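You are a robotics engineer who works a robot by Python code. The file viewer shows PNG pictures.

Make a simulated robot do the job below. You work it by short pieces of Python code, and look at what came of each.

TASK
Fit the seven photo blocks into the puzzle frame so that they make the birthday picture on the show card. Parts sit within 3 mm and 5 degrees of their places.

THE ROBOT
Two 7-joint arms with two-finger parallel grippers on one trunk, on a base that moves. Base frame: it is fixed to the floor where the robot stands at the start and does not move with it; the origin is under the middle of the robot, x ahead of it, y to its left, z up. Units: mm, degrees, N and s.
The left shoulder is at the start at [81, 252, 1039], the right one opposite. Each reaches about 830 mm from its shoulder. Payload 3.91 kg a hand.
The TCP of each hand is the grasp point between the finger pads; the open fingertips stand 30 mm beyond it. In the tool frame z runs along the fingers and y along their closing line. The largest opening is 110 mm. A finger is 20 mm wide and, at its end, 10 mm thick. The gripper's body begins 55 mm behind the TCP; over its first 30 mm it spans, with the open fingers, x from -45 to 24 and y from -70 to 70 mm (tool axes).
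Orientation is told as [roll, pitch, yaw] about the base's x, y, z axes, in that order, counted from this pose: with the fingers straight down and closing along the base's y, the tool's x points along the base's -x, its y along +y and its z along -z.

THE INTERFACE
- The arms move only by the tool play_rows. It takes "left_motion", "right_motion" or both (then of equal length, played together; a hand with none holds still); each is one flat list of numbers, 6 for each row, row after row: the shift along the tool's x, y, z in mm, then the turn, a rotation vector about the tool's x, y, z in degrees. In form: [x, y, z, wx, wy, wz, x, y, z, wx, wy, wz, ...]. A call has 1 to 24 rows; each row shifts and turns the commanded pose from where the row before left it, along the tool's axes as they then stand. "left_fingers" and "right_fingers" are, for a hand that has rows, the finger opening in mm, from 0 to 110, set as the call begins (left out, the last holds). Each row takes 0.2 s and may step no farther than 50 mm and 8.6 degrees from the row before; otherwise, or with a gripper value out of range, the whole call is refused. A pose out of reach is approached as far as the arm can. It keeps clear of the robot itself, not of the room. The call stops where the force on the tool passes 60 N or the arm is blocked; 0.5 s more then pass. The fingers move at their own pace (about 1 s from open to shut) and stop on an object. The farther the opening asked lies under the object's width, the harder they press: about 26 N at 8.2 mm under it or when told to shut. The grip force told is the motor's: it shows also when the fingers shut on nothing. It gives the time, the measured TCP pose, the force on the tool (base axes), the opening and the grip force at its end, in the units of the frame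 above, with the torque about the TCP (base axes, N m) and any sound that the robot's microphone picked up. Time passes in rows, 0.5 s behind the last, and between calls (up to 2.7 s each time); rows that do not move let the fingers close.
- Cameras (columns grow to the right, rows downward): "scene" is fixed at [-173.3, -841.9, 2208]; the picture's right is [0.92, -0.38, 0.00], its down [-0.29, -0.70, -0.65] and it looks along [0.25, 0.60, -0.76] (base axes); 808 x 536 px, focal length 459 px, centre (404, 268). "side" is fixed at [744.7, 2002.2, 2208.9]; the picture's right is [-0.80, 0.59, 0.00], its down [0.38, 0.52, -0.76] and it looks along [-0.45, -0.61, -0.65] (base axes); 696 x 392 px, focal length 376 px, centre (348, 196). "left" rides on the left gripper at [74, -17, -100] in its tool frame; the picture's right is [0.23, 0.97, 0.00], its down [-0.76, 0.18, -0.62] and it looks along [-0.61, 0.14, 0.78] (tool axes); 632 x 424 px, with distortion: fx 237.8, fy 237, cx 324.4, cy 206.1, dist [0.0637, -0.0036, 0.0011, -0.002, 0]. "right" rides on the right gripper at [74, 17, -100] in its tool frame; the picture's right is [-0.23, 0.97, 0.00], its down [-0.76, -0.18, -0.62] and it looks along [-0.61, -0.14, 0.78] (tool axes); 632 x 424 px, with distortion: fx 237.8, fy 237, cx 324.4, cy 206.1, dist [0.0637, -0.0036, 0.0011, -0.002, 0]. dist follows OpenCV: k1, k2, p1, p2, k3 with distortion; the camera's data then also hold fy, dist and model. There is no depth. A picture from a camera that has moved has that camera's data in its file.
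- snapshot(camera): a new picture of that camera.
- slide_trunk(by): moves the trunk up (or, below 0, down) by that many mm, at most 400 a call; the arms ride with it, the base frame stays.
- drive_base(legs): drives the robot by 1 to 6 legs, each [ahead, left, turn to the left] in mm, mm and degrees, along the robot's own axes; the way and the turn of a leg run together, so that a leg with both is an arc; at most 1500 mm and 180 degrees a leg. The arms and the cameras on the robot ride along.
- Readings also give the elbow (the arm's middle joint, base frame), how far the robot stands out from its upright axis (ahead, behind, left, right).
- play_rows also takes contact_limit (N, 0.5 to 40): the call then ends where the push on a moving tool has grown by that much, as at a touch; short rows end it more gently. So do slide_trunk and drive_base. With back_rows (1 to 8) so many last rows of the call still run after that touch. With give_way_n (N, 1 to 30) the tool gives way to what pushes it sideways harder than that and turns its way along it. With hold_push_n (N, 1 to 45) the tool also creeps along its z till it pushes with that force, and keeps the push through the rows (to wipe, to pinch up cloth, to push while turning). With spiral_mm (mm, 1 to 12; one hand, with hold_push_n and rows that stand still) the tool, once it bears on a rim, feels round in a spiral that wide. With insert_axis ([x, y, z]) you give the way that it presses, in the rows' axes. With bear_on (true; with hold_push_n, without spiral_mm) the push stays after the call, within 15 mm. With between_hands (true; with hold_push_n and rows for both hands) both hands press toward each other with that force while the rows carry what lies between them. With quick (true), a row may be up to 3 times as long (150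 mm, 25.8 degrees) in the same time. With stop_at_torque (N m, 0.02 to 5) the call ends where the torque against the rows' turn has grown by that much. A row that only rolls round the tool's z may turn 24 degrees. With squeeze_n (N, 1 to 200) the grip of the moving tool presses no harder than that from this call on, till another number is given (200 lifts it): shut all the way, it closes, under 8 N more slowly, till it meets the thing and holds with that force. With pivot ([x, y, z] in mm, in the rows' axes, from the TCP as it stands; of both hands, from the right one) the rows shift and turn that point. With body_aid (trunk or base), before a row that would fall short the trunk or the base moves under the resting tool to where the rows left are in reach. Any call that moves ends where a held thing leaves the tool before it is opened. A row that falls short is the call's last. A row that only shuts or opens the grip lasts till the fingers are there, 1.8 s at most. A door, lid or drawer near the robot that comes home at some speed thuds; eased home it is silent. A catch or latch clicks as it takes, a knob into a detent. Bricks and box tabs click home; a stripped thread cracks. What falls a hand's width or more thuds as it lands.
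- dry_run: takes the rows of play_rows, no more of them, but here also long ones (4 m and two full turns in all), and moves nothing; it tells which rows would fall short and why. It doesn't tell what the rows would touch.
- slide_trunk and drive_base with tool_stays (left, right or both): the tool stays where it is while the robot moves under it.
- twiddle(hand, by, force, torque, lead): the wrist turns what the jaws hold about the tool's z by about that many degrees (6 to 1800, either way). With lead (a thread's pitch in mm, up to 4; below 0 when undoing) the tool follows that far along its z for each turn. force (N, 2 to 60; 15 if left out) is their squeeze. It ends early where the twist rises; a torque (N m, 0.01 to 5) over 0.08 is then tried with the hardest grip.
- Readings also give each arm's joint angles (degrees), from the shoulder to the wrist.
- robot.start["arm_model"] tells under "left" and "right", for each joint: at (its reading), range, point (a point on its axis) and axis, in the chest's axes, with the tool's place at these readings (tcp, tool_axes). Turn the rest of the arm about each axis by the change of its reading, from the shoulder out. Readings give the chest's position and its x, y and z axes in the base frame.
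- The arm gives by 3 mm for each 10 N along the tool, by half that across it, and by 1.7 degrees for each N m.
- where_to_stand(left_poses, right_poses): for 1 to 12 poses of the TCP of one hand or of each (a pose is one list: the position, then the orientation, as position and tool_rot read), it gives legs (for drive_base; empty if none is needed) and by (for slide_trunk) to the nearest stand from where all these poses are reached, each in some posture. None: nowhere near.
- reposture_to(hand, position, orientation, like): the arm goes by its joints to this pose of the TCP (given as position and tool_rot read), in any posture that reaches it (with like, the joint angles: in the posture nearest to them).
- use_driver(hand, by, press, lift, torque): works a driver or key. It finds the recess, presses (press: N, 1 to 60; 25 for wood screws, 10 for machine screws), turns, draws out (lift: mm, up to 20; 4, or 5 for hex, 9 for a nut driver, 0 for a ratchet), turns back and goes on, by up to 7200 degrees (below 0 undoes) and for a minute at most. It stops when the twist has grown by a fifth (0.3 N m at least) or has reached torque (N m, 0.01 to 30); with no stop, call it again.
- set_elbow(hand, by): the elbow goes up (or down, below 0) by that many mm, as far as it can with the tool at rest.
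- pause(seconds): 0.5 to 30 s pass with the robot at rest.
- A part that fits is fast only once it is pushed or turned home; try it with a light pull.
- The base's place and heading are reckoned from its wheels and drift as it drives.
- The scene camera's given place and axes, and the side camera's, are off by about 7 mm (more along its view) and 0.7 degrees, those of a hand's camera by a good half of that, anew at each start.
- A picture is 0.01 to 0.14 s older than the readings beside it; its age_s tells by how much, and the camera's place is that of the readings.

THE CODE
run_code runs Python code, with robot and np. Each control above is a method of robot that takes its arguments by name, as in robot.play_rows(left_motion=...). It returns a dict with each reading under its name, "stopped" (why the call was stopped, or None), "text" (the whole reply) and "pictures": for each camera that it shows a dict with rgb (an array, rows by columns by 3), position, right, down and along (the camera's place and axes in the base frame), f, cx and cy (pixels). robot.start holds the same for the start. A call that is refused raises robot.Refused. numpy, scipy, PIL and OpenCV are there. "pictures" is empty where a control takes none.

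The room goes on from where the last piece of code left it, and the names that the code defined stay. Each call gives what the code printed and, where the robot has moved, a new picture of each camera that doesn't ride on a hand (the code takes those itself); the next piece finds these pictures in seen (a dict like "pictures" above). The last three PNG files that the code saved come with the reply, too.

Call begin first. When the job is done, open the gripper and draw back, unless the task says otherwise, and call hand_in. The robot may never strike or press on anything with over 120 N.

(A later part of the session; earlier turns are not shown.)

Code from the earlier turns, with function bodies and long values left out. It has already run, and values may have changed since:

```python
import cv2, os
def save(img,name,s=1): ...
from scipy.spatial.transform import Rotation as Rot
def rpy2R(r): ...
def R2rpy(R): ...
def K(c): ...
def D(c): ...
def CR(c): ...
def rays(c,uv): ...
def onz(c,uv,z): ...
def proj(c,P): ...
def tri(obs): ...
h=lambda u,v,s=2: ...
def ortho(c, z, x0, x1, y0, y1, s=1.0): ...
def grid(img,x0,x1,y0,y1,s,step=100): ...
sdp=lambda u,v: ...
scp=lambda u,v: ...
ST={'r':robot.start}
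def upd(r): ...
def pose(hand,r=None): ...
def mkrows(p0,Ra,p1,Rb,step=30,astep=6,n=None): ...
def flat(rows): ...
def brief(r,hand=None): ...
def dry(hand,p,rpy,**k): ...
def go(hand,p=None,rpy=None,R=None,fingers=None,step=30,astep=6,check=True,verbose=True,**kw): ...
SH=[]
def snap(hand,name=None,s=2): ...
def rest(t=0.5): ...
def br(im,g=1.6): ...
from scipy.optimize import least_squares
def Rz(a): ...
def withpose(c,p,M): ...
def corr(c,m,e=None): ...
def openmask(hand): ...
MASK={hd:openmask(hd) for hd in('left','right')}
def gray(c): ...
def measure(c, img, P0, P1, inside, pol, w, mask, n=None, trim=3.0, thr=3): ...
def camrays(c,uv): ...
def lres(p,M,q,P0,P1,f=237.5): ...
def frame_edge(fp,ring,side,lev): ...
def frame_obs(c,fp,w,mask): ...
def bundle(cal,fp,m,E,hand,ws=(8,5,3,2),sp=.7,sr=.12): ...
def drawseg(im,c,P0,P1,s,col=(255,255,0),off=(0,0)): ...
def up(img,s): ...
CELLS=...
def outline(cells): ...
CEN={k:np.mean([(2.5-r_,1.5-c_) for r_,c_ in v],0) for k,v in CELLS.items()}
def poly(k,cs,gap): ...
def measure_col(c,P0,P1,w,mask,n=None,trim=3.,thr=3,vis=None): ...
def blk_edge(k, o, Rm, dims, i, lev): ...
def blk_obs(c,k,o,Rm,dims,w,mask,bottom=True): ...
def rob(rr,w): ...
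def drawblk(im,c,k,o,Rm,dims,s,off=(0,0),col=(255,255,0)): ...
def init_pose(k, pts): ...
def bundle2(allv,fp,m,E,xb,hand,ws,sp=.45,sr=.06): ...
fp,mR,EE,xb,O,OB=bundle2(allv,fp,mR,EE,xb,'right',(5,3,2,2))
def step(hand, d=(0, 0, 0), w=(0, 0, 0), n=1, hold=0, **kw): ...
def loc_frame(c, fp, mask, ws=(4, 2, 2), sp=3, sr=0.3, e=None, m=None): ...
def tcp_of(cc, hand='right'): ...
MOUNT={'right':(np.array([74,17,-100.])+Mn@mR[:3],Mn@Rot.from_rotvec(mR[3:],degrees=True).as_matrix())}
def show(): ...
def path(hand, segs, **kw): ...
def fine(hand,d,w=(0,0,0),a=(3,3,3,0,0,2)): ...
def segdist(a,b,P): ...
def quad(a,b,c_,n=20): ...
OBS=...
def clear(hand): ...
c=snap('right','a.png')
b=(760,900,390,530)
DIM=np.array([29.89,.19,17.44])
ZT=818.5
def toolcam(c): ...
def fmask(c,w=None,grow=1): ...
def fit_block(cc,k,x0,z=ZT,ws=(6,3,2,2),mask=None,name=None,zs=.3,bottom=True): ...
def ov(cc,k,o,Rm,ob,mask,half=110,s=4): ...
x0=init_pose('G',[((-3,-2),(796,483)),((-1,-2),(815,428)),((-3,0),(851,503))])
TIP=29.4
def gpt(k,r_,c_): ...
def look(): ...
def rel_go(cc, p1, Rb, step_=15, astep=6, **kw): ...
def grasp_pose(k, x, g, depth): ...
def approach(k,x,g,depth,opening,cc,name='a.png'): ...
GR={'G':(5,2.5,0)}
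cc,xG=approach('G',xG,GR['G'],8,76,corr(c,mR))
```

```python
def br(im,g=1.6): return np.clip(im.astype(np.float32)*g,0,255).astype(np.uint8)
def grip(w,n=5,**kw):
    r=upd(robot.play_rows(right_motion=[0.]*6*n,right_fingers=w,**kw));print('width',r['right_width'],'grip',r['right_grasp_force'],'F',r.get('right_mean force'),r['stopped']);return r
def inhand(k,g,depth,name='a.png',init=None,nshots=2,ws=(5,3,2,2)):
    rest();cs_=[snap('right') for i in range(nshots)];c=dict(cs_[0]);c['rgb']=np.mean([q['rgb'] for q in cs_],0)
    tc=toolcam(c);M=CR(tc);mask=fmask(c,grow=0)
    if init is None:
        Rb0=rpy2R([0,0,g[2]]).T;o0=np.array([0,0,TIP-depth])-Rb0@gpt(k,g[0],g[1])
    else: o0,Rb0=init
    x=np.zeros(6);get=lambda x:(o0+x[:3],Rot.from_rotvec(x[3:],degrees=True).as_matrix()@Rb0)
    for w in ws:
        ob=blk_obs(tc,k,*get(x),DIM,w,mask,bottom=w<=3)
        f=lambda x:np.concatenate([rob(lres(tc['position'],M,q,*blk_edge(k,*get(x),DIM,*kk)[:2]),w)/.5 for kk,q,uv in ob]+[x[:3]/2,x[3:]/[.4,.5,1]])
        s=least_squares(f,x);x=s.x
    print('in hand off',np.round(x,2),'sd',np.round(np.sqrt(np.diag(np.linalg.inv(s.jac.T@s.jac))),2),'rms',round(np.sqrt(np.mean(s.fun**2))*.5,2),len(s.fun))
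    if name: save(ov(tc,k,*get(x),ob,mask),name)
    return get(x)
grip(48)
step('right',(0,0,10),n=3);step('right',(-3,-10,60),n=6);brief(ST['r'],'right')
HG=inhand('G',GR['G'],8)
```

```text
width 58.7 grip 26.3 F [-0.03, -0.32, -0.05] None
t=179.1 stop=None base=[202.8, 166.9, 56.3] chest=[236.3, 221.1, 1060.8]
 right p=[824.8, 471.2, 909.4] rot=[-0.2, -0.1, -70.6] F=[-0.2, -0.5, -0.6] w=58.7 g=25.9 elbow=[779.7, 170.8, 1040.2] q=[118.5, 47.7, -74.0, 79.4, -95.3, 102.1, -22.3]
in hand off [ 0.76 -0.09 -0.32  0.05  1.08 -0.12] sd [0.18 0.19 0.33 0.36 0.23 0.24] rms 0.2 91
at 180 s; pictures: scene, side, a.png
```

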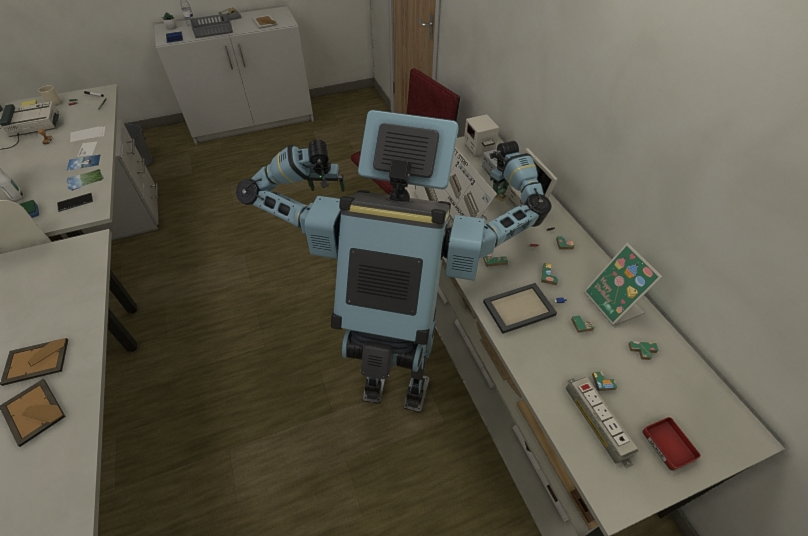

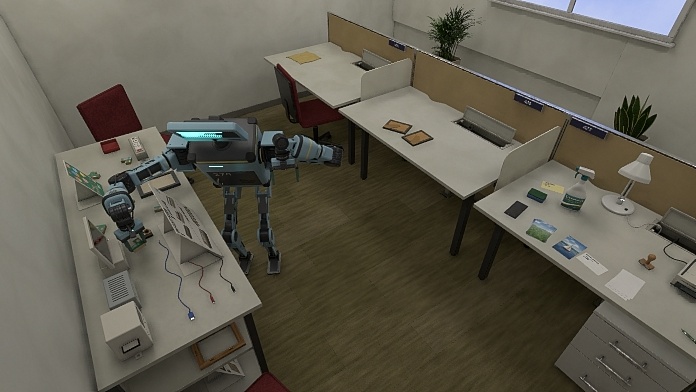

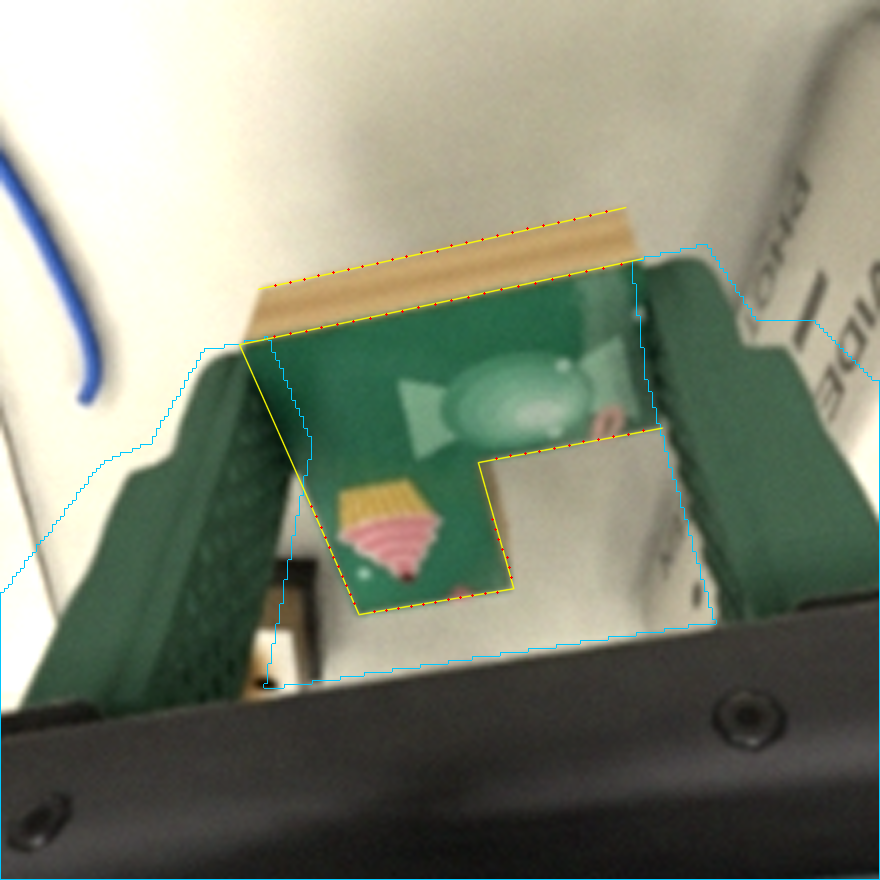

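```python
def fitdims(k,H,c,tilt=(.2,.2,1)):
    tc=toolcam(c);M=CR(tc);mask=fmask(c,grow=0);o0,Rb0=H
    get=lambda x:(o0+x[:3],Rot.from_rotvec(x[3:6],degrees=True).as_matrix()@Rb0,np.array([DIM[0],x[6],x[7]]))
    x=np.r_[np.zeros(6),DIM[1:]]
    for w in (3,2,2):
        ob=blk_obs(tc,k,*get(x),w,mask)
        f=lambda x:np.concatenate([rob(lres(tc['position'],M,q,*blk_edge(k,*get(x),*kk)[:2]),w)/.3 for kk,q,uv in ob]+[x[:3]/2,x[3:6]/tilt])
        s=least_squares(f,x);x=s.x
    print(np.round(x,2),'sd',np.round(np.sqrt(np.diag(np.linalg.inv(s.jac.T@s.jac))),2),round(np.sqrt(np.mean(s.fun**2))*.3,3))
    for kk,q,uv in ob: print(kk,len(q),np.round(np.median(lres(tc['position'],M,q,*blk_edge(k,*get(x),*kk)[:2])),2),end='; ')
    print()
def nominal(k,g,depth):
    Rb0=rpy2R([0,0,g[2]]).T;return np.array([0,0,TIP-depth])-Rb0@gpt(k,g[0],g[1]),Rb0
fitdims('G',nominal('G',GR['G'],8),SH[-1])
go('right',[824,360,930],[0,0,-71],step=20);clear('right')
go('right',[800,170,950],[0,0,-65]);clear('right')
go('right',[780,90,960],[0,0,-58]);rest();c=snap('right')
fitdims('G',nominal('G',GR['G'],8),c)
```

```text
[-0.32 -0.55  1.33  0.04  0.12 -0.1   0.19 18.75] sd [0.44 0.19 0.67 0.18 0.19 0.13 0.09 0.27] 0.147
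(0, 't') 11 0.05; (1, 't') 11 -0.01; (2, 't') 8 0.23; (3, 't') 11 -0.03; (5, 't') 22 -0.02; (5, 'b') 23 0.01; 
t=181.2 stop=None base=[202.9, 166.8, 56.3] chest=[236.3, 221.1, 1060.8]
 right p=[823.8, 358.1, 928.4] rot=[0.1, -0.1, -71.1] F=[-0.6, -0.6, -0.7] w=58.7 g=26.0 elbow=[787.3, 61.1, 1040.9] q=[116.7, 66.7, -70.1, 99.9, -90.2, 104.4, -19.9]
 axis distances (upper, fore, hand): {'outlet': [209, 143, 152], 'monitor': [310, 176, 134], 'show': [235, 235, 457]}
t=183.0 stop=None base=[202.8, 166.8, 56.3] chest=[236.9, 219.1, 1058.1]
 right p=[800.0, 171.0, 951.6] rot=[0.1, -0.2, -64.9] F=[-0.2, -1.2, -0.3] w=58.7 g=26.2 elbow=[717.0, -113.7, 1062.3] q=[115.5, 100.2, -65.6, 121.5, -79.9, 103.7, -36.0]
 axis distances (upper, fore, hand): {'outlet': [261, 185, 170], 'monitor': [491, 249, 211], 'show': [256, 249, 291]}
t=184.0 stop=None base=[202.8, 166.8, 56.3] chest=[235.9, 220.6, 1058.2]
 right p=[780.1, 89.2, 958.2] rot=[0.0, 0.2, -58.0] F=[0.8, -0.9, -0.5] w=58.7 g=26.1 elbow=[648.4, -175.8, 1076.0] q=[115.2, 116.6, -64.4, 126.7, -75.7, 102.3, -53.3]
[-0.12 -0.51  0.98  0.14  0.08 -0.04  0.26 18.71] sd [0.45 0.21 0.68 0.19 0.19 0.14 0.1  0.28] 0.231
(0, 't') 8 0.41; (1, 't') 11 -0.03; (2, 't') 4 0.68; (3, 't') 11 -0.14; (5, 't') 22 -0.03; (5, 'b') 23 -0.01;
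at 184 s; pictures: scene, side
```

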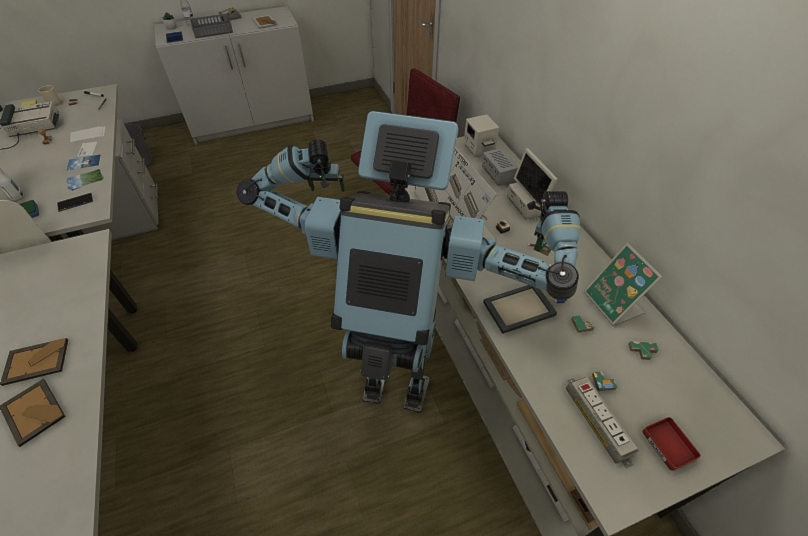

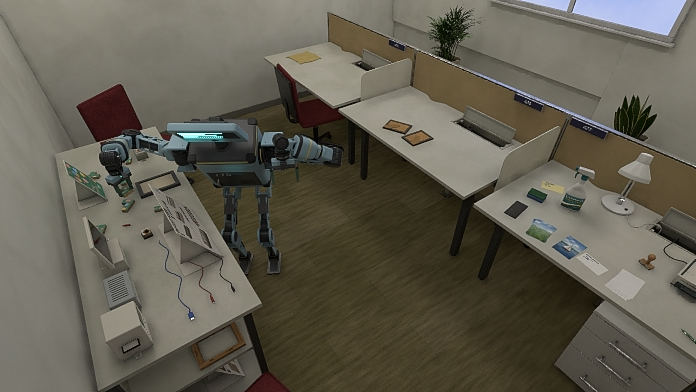

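```python
DIM=np.array([29.9,.2,18.0])
r=upd(robot.drive_base(legs=[[-65,17,0]]));brief(r,'right')
r=upd(robot.drive_base(legs=[[0,0,-56]],tool_stays='right'));brief(r)
r=upd(robot.drive_base(legs=[[0,-120,0]]));brief(r)
go('right',[600,-90,920],[0,0,-2]);cc=look();save(br(cc['rgb']),'a.png',2)
b=(480,760,-200,60)
save(grid(br(ortho(cc,819.7,*b,3),1.3),*b,3,20),'b.png')
```

```text
t=186.0 stop=None base=[153.1, 122.9, 56.3] chest=[186.6, 177.0, 1056.3]
 right p=[731.1, 45.6, 959.3] rot=[-0.2, 0.1, -58.1] F=[0.6, 0.4, -0.2] w=58.7 g=26.4 elbow=[598.0, -223.9, 1076.1] q=[115.1, 116.4, -64.4, 126.7, -75.8, 102.4, -53.1]
t=194.2 stop=None base=[154.6, 123.7, -0.6] chest=[214.6, 122.5, 1060.6]
 left p=[458.4, 448.5, 1042.2] rot=[-0.1, -14.6, 8.7] F=[-0.4, -0.4, 0.0] w=110.2 g=0.0 elbow=[326.0, 694.4, 1068.4] q=[123.1, 78.1, -41.1, 143.4, -63.4, 114.6, -101.5]
 right p=[729.8, 32.8, 959.1] rot=[0.0, 0.0, -59.1] F=[0.0, -1.0, -0.8] w=58.7 g=26.1 elbow=[550.5, -203.5, 1052.7] q=[121.7, 16.3, -69.5, 77.3, -95.8, 109.2, -62.1]
t=196.0 stop=None base=[150.7, -0.4, -1.0] chest=[212.1, 0.4, 1058.7]
 left p=[456.4, 325.4, 1042.2] rot=[-0.1, -14.6, 8.7] F=[-0.1, -0.6, 0.5] w=110.2 g=0.1 elbow=[327.6, 572.0, 1073.0] q=[123.1, 78.1, -41.1, 143.4, -63.4, 114.6, -101.5]
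 right p=[727.1, -90.9, 958.8] rot=[0.0, 0.0, -59.1] F=[0.8, 0.7, 0.4] w=58.7 g=26.5 elbow=[548.8, -327.0, 1051.5] q=[121.7, 16.3, -69.5, 77.3, -95.8, 109.2, -62.1]
t=198.5 stop=None base=[150.7, -0.8, -1.0] chest=[211.2, 0.3, 1057.3]
 right p=[598.2, -89.5, 921.5] rot=[0.3, 0.4, -1.9] F=[0.7, 0.1, -0.3] w=58.7 g=25.7 elbow=[529.8, -387.9, 1054.3] q=[123.4, 27.6, -79.1, 110.6, -85.4, 100.0, -95.6]
at 199 s; pictures: scene, side, a.png, b.png
```

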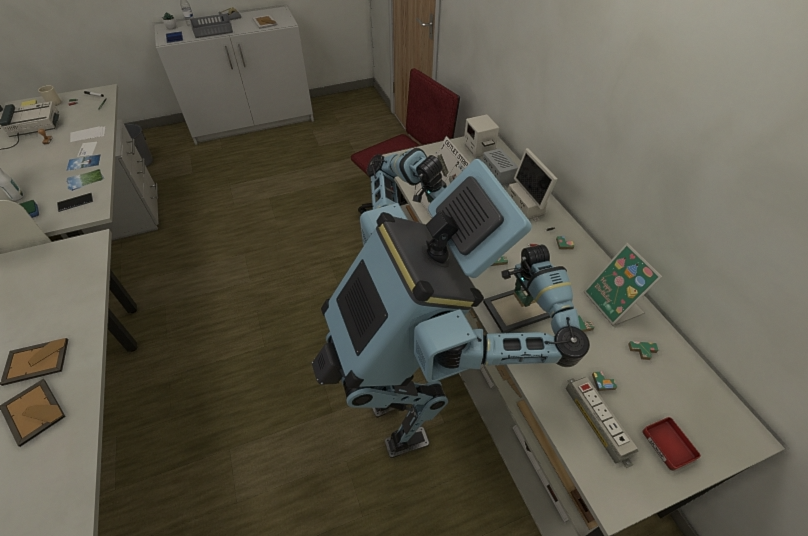

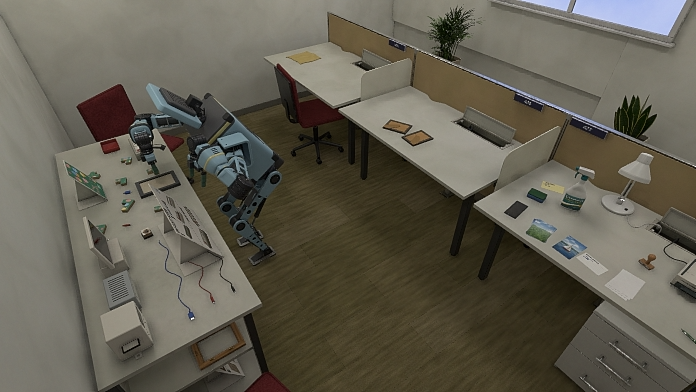

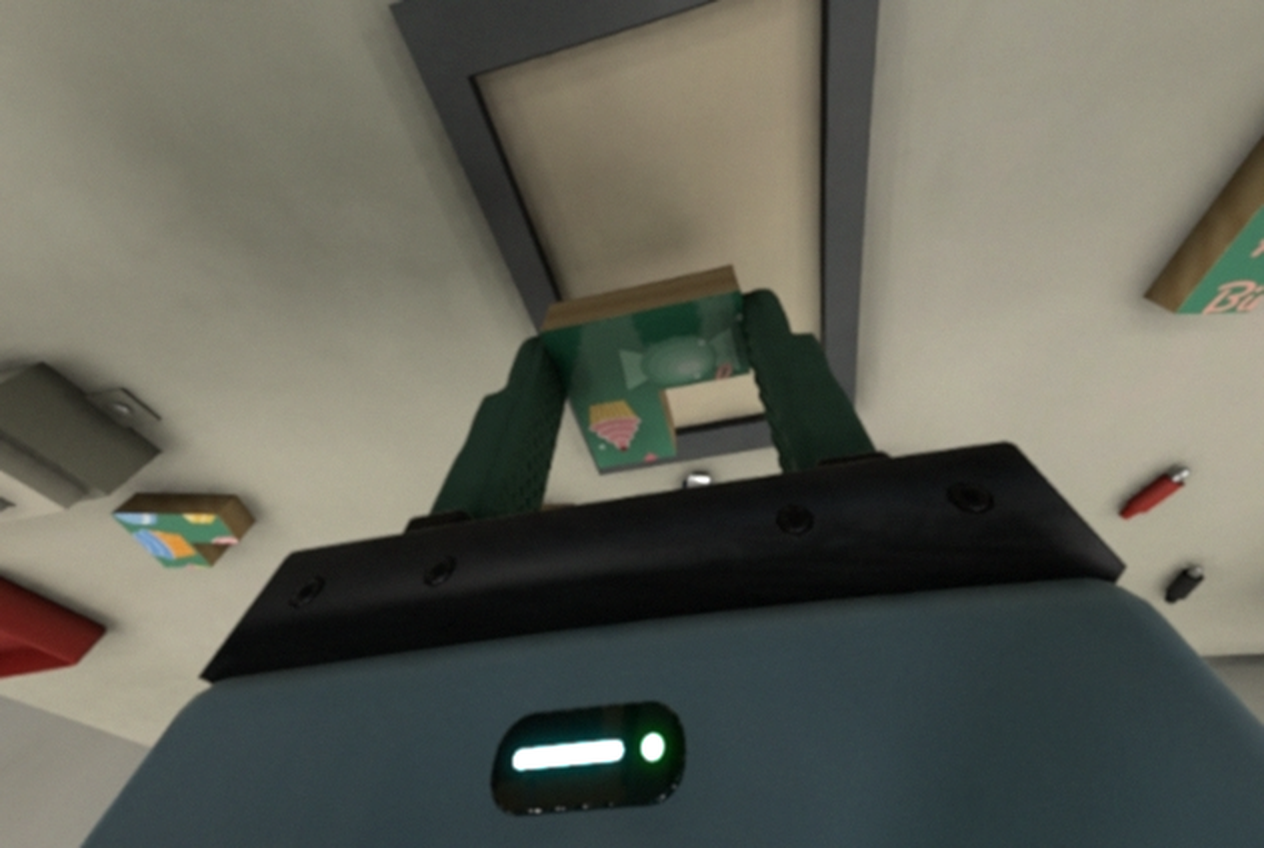

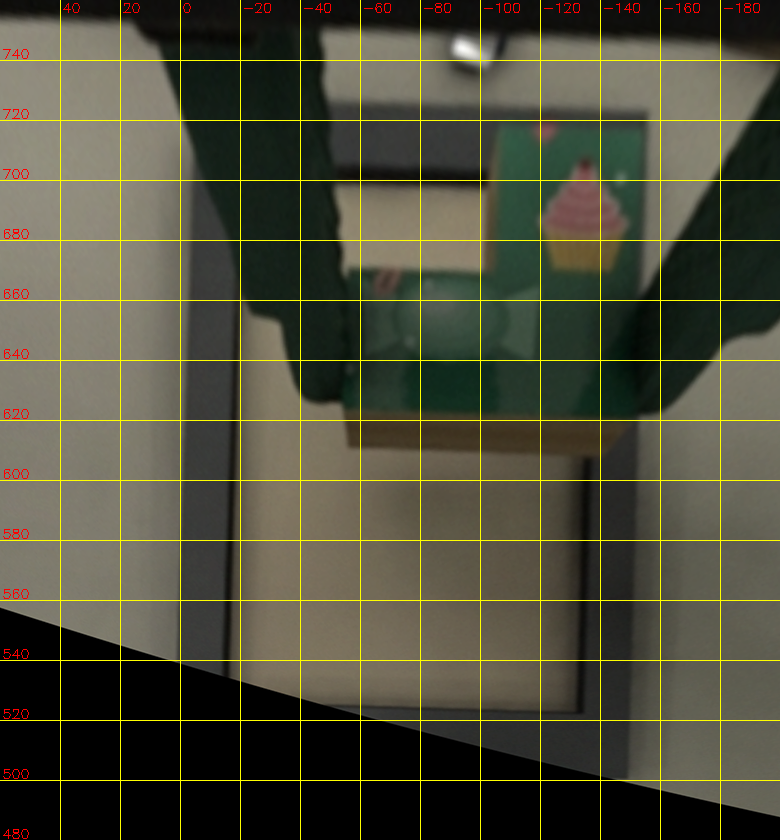

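```python
FP=fp.copy();PLACED={}
def bmask(m,c,k,o,Rm,grow=1.0):
    for r_,c_ in CELLS[k]:
        q=gpt(k,r_,c_);a=DIM[0]/2+grow
        P=[o+Rm@(q+[sx*a,sy*a,z]) for sx in(1,-1) for sy in(1,-1) for z in(.5,-DIM[2]-.5)]
        uv=proj(c,P)
        if uv.min()>-5e3: cv2.fillConvexPoly(m,cv2.convexHull(np.int32(uv*8)),1,8,3)
    return m
def home(k,d=(0,0,0),yaw=0):
    # world pose of block k, off its place by d (puzzle axes; z over the floor)
    Rf=Rz(FP[2]);return np.array([FP[0],FP[1],FP[8]+DIM[2]])+Rf@(np.r_[CEN[k]*DIM[0],0]+d),Rf@Rz(yaw)
def offs(k,o,Rm):
    o0,Rf=home(k);return np.r_[Rf.T@(o-o0),Rot.from_matrix(Rf.T@Rm).as_rotvec(degrees=True)]
def see(held=None,H=None,ws=(5,3,2),name=None,pause=True,quiet=False,sxy=8):
    if pause: rest()
    c=snap('right');base=fmask(c,grow=2)
    if held: bmask(base,toolcam(c),held,*H,grow=1.5)
    e=np.zeros(6)
    for w in ws:
        cc=corr(c,mR,e);m=base.copy()
        for k,d in PLACED.items():
            if k!=held: bmask(m,cc,k,*home(k,(d[0],d[1],0),d[2]),grow=2.5)
        ob=frame_obs(cc,FP,w,m)
        ed={k:frame_edge(FP,*k)[:2] for k,q,uv in ob}
        def f(e):
            cc=corr(c,mR,e);M=CR(cc)
            return np.concatenate([rob(lres(cc['position'],M,q,*ed[k]),w)/.5 for k,q,uv in ob]+[e/[sxy,sxy,.6,.08,.08,1.5]])
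        s=least_squares(f,e);e=s.x
    cc=corr(c,mR,e);cc['e']=e;cc['mask']=m
    sd=np.sqrt(np.diag(np.linalg.inv(s.jac.T@s.jac)))
    if not quiet: print('  frame fit e',np.round(e,2),'sd',np.round(sd[[0,1,2,5]],2),'rms',round(np.sqrt(np.mean(s.fun**2))*.5,2),len(s.fun))
    if held:
        p,Rt=tcp_of(cc);cc['off']=offs(held,p+Rt@H[0],Rt@H[1])
        print(held,'off (X,Y,z,rx,ry,yaw)',np.round(cc['off'],2),'F',ST['r'].get('right_mean force'),'M',ST['r']['right_moment'])
    if name:
        crop=c['rgb'][:290,100:560];im=up(br(crop,min(3,125/crop.mean())),3)
        for k,q,uv in ob:
            for p_ in uv: cv2.circle(im,tuple(np.int32((p_-[100,0]+.5)*3)),1,(255,0,0),-1)
        save(im,name)
    return cc
def adopt(cc):
    # move FP so that the last correction becomes zero (x, y, yaw)
    global FP
    e=cc['e'];p=cc['position'];p_read=p-e[:3]
    FP=FP.copy();FP[:2]=p_read[:2]+Rz(-e[5])[:2,:2]@(FP[:2]-p[:2]);FP[2]-=e[5]
    print('frame now',np.round(FP[:3],2))
def put(cc,k,H,d,yaw=0,step_=15,**kw):
    o,Rm=home(k,d,yaw);Rt=Rm@H[1].T
    return rel_go(cc,o-Rt@H[0],Rt,step_=step_,**kw)
def inhand(k,g,depth,name='a.png',init=None,nshots=2,ws=(5,3,2,2),pri=(2,.5,.6,.2,.25,.4)):
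    rest();cs_=[snap('right') for i in range(nshots)];c=dict(cs_[0]);c['rgb']=np.mean([q['rgb'] for q in cs_],0)
    tc=toolcam(c);M=CR(tc);mask=fmask(c,grow=0)
    o0,Rb0=nominal(k,g,depth) if init is None else init
    x=np.zeros(6);get=lambda x:(o0+x[:3],Rot.from_rotvec(x[3:],degrees=True).as_matrix()@Rb0)
    for w in ws:
        ob=blk_obs(tc,k,*get(x),DIM,w,mask,bottom=w<=3)
        f=lambda x:np.concatenate([rob(lres(tc['position'],M,q,*blk_edge(k,*get(x),DIM,*kk)[:2]),w)/(.6 if kk[1]=='t' else 1.5) for kk,q,uv in ob]+[x/pri])
        s=least_squares(f,x);x=s.x
    print('in hand off',np.round(x,2),'sd',np.round(np.sqrt(np.diag(np.linalg.inv(s.jac.T@s.jac))),2),'rms',round(np.sqrt(np.mean(s.fun**2))*.6,2),len(s.fun))
    if name: save(ov(tc,k,*get(x),ob,mask),name)
    return get(x)
HG=inhand('G',GR['G'],8,name=None)
cc=see('G',HG,ws=(8,5,3,2));adopt(cc)
cc=see('G',HG,pause=False)
put(cc,'G',HG,(4,4,25))
cc=see('G',HG,name='a.png');brief(ST['r'],'right')
```

```text
in hand off [ 0.45 -0.71 -0.2   0.11  0.09  0.02] sd [0.25 0.2  0.44 0.19 0.22 0.25] rms 0.29 81
  frame fit e [-0.23  0.25  0.42  0.   -0.1  -0.19] sd [0.23 0.33 0.15 0.07] rms 0.13 159
G off (X,Y,z,rx,ry,yaw) [58.44 15.79 69.66 -0.01  0.01 -0.25] F [-0.46, -0.1, -0.6] M [-0.05, -0.01, -0.01]
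frame now [614.9  -77.09  -1.76]
  frame fit e [ 0.01 -0.    0.4   0.   -0.1   0.  ] sd [0.23 0.33 0.15 0.07] rms 0.13 159
G off (X,Y,z,rx,ry,yaw) [58.45 15.79 69.64 -0.01  0.01 -0.25] F [-0.46, -0.1, -0.6] M [-0.05, -0.01, -0.01]
  frame fit e [-0.77  0.46  0.41  0.01  0.03 -0.07] sd [0.22 0.3  0.17 0.06] rms 0.14 120
G off (X,Y,z,rx,ry,yaw) [ 4.84  3.05 24.73 -0.03  0.09 -0.26] F [0.09, -0.12, -0.12] M [-0.01, -0.02, -0.01]
t=201.8 stop=None base=[150.7, -0.8, -1.0] chest=[211.3, 0.2, 1057.3]
 right p=[544.5, -101.3, 876.1] rot=[-0.1, 0.0, -2.0] F=[0.1, 0.6, -0.1] w=58.7 g=26.0 elbow=[518.3, -407.0, 1027.5] q=[118.6, 31.5, -81.7, 123.9, -89.9, 97.1, -86.9]
at 202 s; pictures: scene, side, a.png
```

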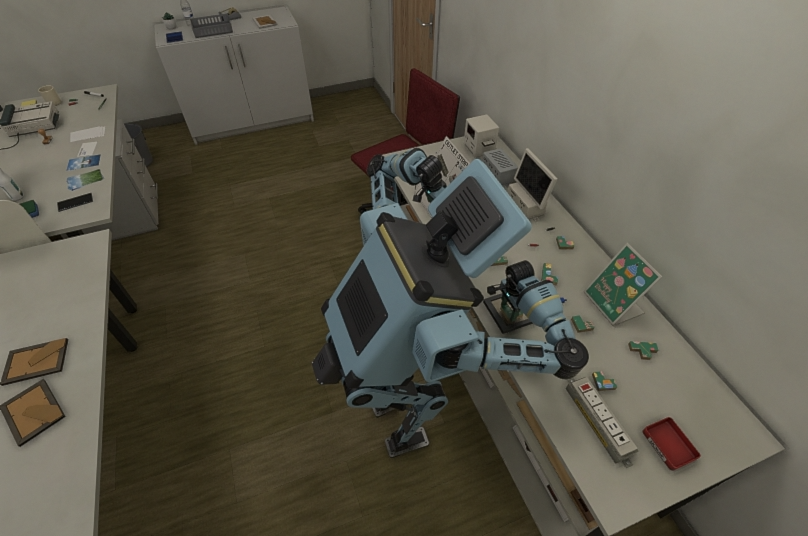

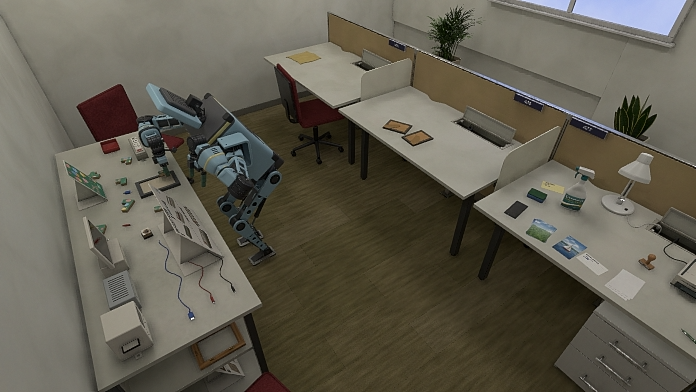

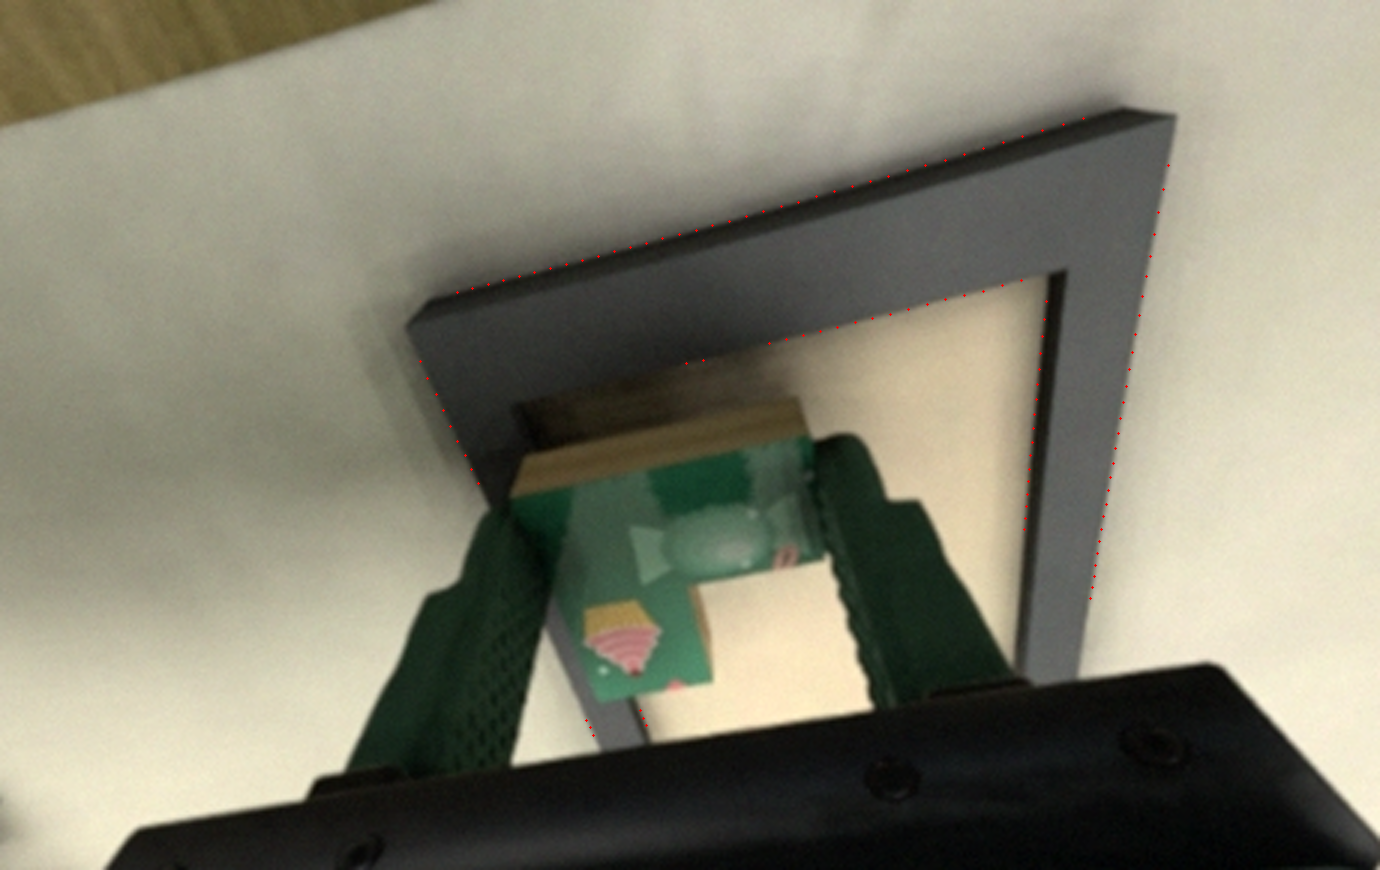

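```python
def pstep(d,yaw=0,n=1,hold=0,**kw):
    return step('right',Rz(FP[2])@np.array(d,float),(0,0,yaw),n=n,hold=hold,**kw)
put(cc,'G',HG,(3,3,2),step_=3,contact_limit=3)
cc=see('G',HG)
pstep((0,-cc['off'][1]-1.0,0),n=5,contact_limit=2)
cc=see('G',HG,name='a.png')
```

```text
frame fit e [-0.79  0.44 -0.56  0.02  0.01  0.  ] sd [0.19 0.28 0.15 0.06] rms 0.13 107
G off (X,Y,z,rx,ry,yaw) [ 3.56  4.55  1.84 -0.12  0.2   0.26] F [-0.44, 0.13, -0.17] M [0.03, -0.03, 0.01]
  frame fit e [ 0.4  -0.69 -0.63  0.01  0.02 -0.  ] sd [0.19 0.28 0.15 0.05] rms 0.13 114
G off (X,Y,z,rx,ry,yaw) [ 3.19 -1.45  2.69  0.06  0.27  0.22] F [0.05, 0.89, 0.1] M [0.02, 0.02, -0.02]
at 206 s; pictures: scene, side, a.png
```

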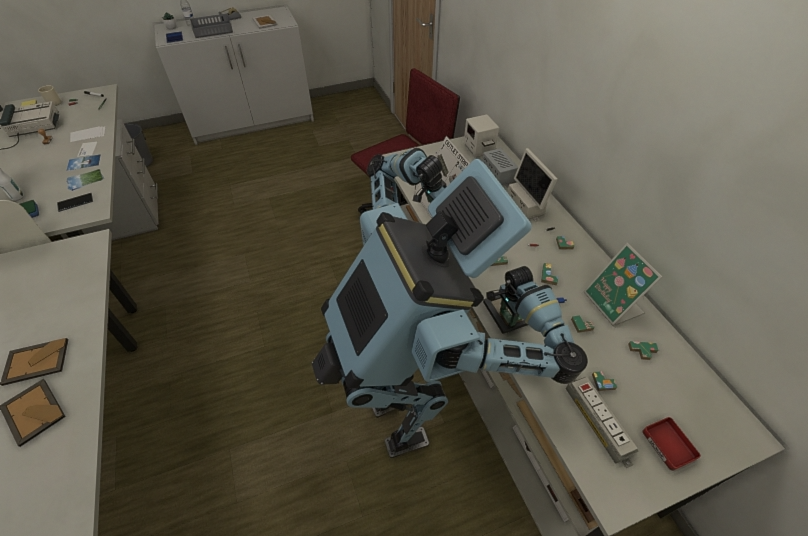

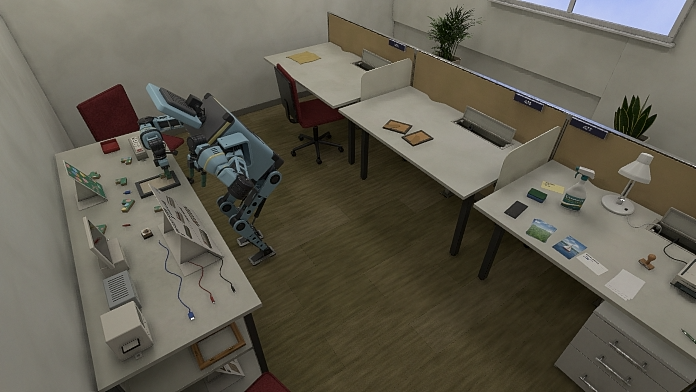

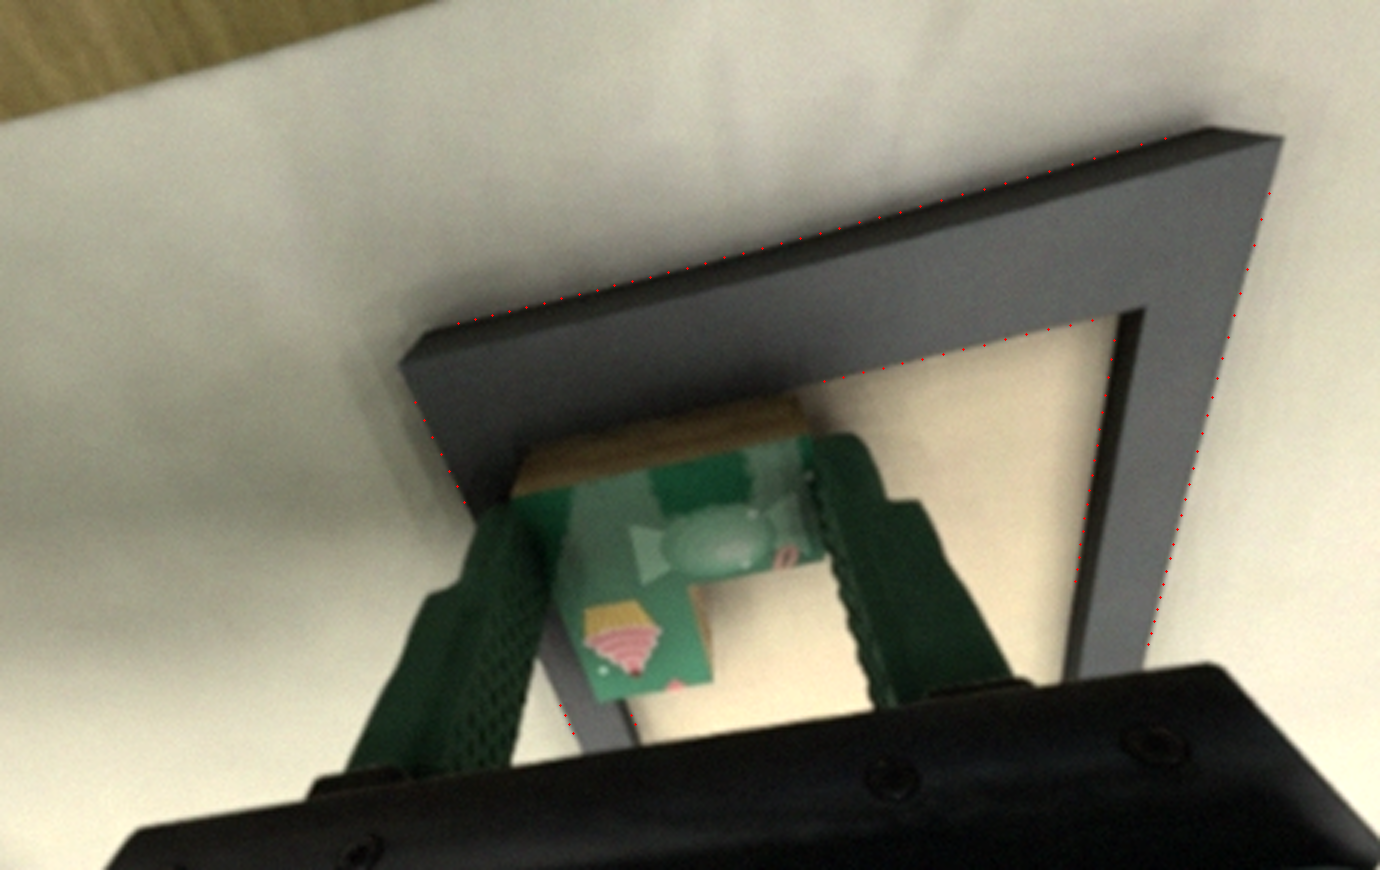

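```python
pstep((-cc['off'][0]-1.0,0,0),n=4,contact_limit=2)
cc=see('G',HG)
pstep((-1.0,0,0),n=2,contact_limit=2.5)
cc=see('G',HG,name='a.png')
```

```text
frame fit e [-0.49 -0.16 -0.05  0.02  0.02  0.03] sd [0.19 0.28 0.16 0.06] rms 0.13 113
G off (X,Y,z,rx,ry,yaw) [ 0.04 -1.33  2.49 -0.06  0.16  0.27] F [-0.33, 0.33, -0.14] M [0.0, 0.01, 0.0]
  frame fit e [-0.17 -0.03  0.4   0.02  0.01 -0.03] sd [0.19 0.28 0.16 0.06] rms 0.13 112
G off (X,Y,z,rx,ry,yaw) [-0.36 -1.19  2.4  -0.08  0.05  0.18] F [1.94, -0.48, 0.12] M [-0.04, -0.05, -0.07]
at 209 s; pictures: scene, side, a.png
```

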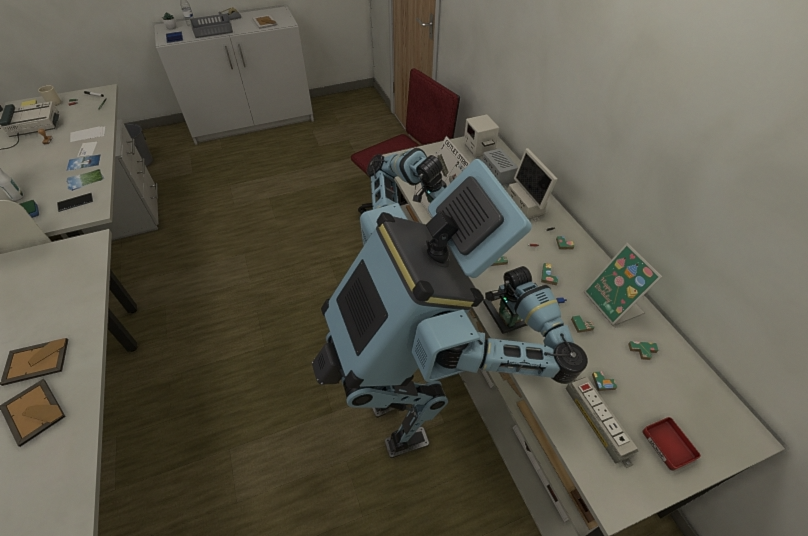

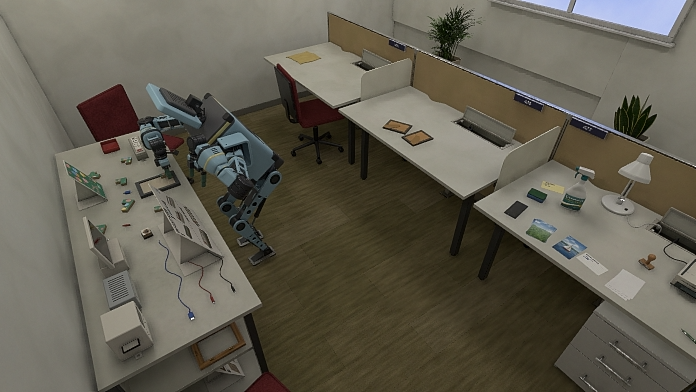

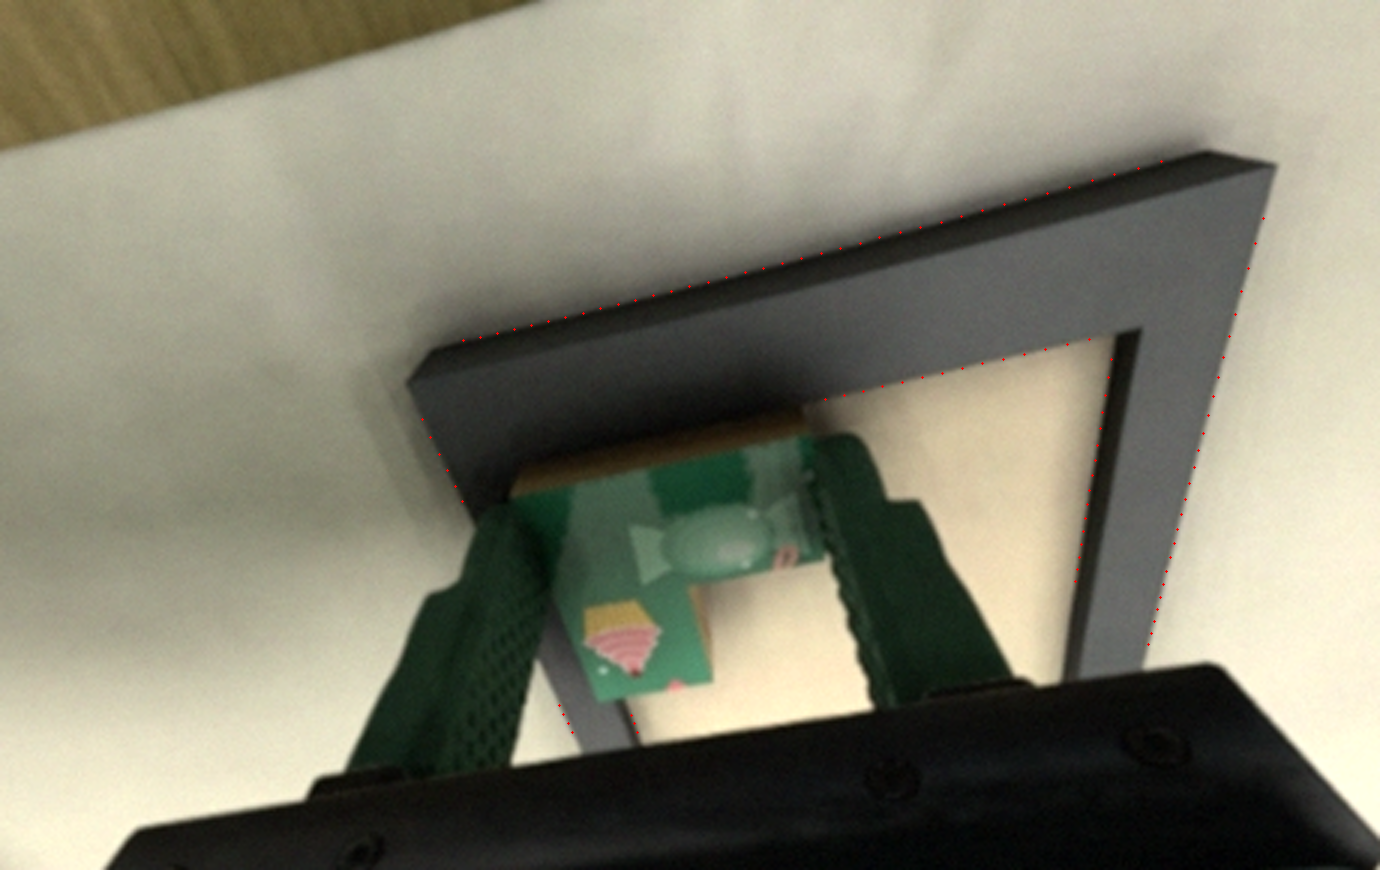

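```python
pstep((0,0,-3.5),n=5,contact_limit=3)
cc=see('G',HG)
grip(72);rest()
step('right',(0,0,20),n=3)
PLACED['G']=(0,0,0)
go('right',[590,-90,900],[0,0,-2],fingers=110)
def check(ks=None,name='a.png',cc=None,sc=4):
    cc=see() if cc is None else cc
    out={}
    for k in (ks or PLACED):
        o,Rm=home(k,(PLACED[k][0],PLACED[k][1],0),PLACED[k][2]);m=fmask(cc,grow=2)
        x=fit_block(cc,k,[o[0],o[1],FP[2]+PLACED[k][2]],z=o[2],ws=(3,2,2),zs=.3,mask=m,bottom=False)
        out[k]=offs(k,np.r_[x[:2],x[3]],Rz(x[2]));print('   ->',k,np.round(out[k][[0,1,2,5]],2))
    if name: save(topview(cc,sc),name)
    return cc,out
def topview(cc,s=4,z=None,marks=True):
    z=FP[8]+DIM[2] if z is None else z
    xs=120-(np.arange(int(240*s))+.5)/s;ys=90-(np.arange(int(180*s))+.5)/s
    X,Y=np.meshgrid(xs,ys,indexing='ij');P=np.c_[X.ravel(),Y.ravel(),np.zeros(X.size)]@Rz(FP[2]).T+[FP[0],FP[1],z]
    uv=proj(cc,P).reshape(*X.shape,2).astype(np.float32);im=cv2.remap(cc['rgb'],uv[...,0],uv[...,1],cv2.INTER_CUBIC)
    im=br(im,min(2.5,110/max(im[im.sum(2)>0].mean(),1)))
    if marks:
        for i in range(7):
            for j in range(5):
                cv2.drawMarker(im,(int((90-(2-j)*DIM[0])*s),int((120-(3-i)*DIM[0])*s)),(255,255,0),cv2.MARKER_CROSS,9,1)
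    return im
cc,out=check()
```

```text
frame fit e [ 0.53 -0.77 -0.3   0.01  0.01  0.09] sd [0.18 0.28 0.16 0.06] rms 0.11 111
G off (X,Y,z,rx,ry,yaw) [-0.47 -1.17 -0.16  0.2  -0.05  0.09] F [3.34, 0.07, 0.88] M [0.04, -0.09, -0.12]
width 72.6 grip 0.0 F [0.41, 0.36, 0.43] None
t=214.8 stop=None base=[150.7, -0.8, -1.0] chest=[212.6, 0.3, 1059.9]
 right p=[591.0, -89.1, 899.2] rot=[0.2, -0.1, -2.0] F=[0.2, 0.2, 0.2] w=109.9 g=0.0 elbow=[528.2, -390.7, 1044.0] q=[120.8, 28.0, -80.3, 113.0, -88.4, 98.7, -94.0]
  frame fit e [ 1.2   0.07 -1.08  0.01  0.01 -0.01] sd [0.19 0.3  0.13 0.04] rms 0.11 176
G pose [ 548.16 -110.48   -1.71  830.56] rms 0.19 n 49
   -> G [-0.9  -0.54 -0.09  0.05]
at 215 s; pictures: scene, side, a.png
```

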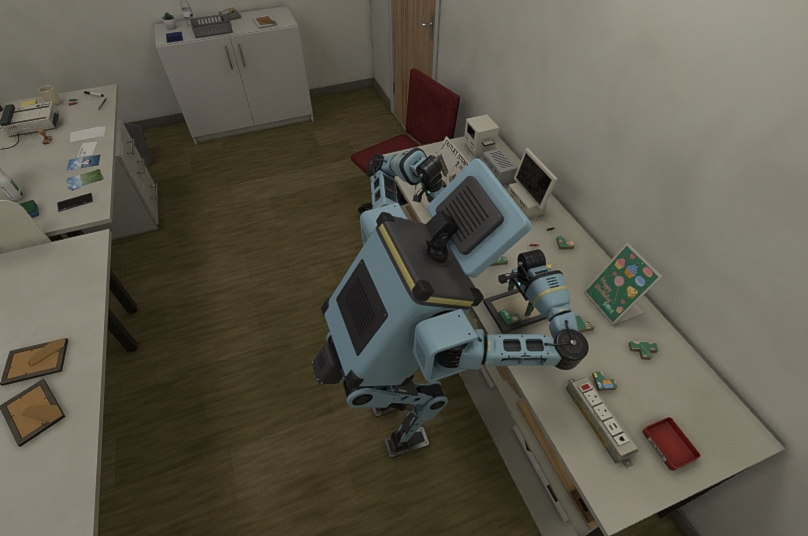

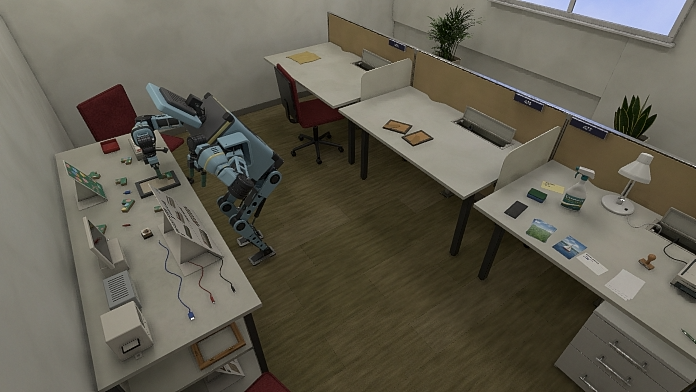

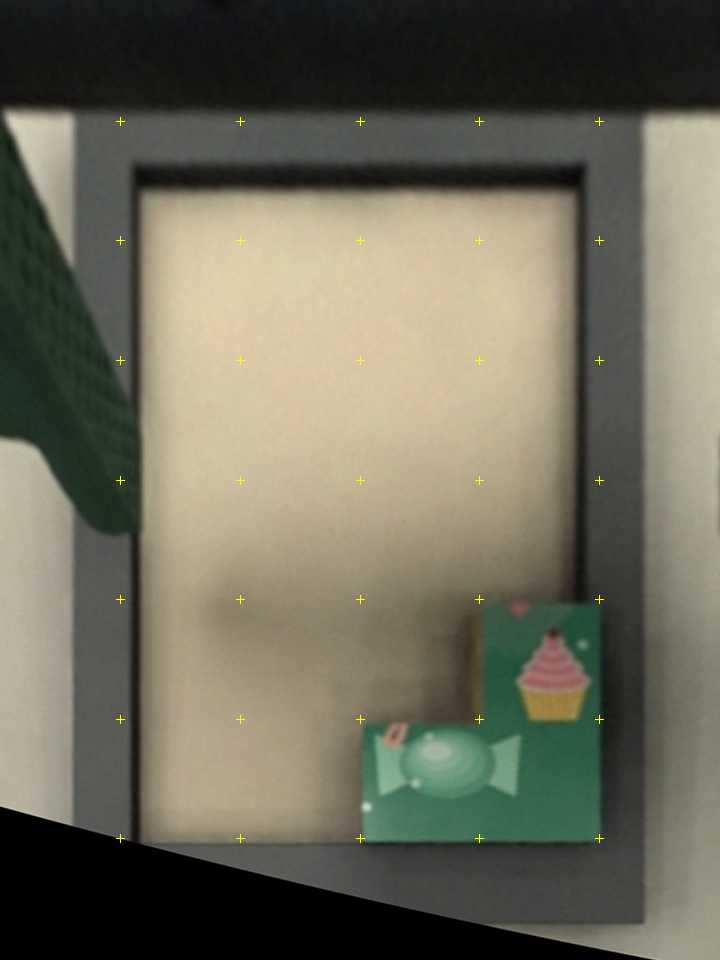

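```python
PLACED['G']=(-.8,-.6,0)
s2=seen['scene'];d2=seen['side']
save(np.hstack([up(s2['rgb'][330:480,340:540],4),up(d2['rgb'][140:290,170:320],4)]),'a.png')
```

```text
at 215 s; pictures: a.png
```

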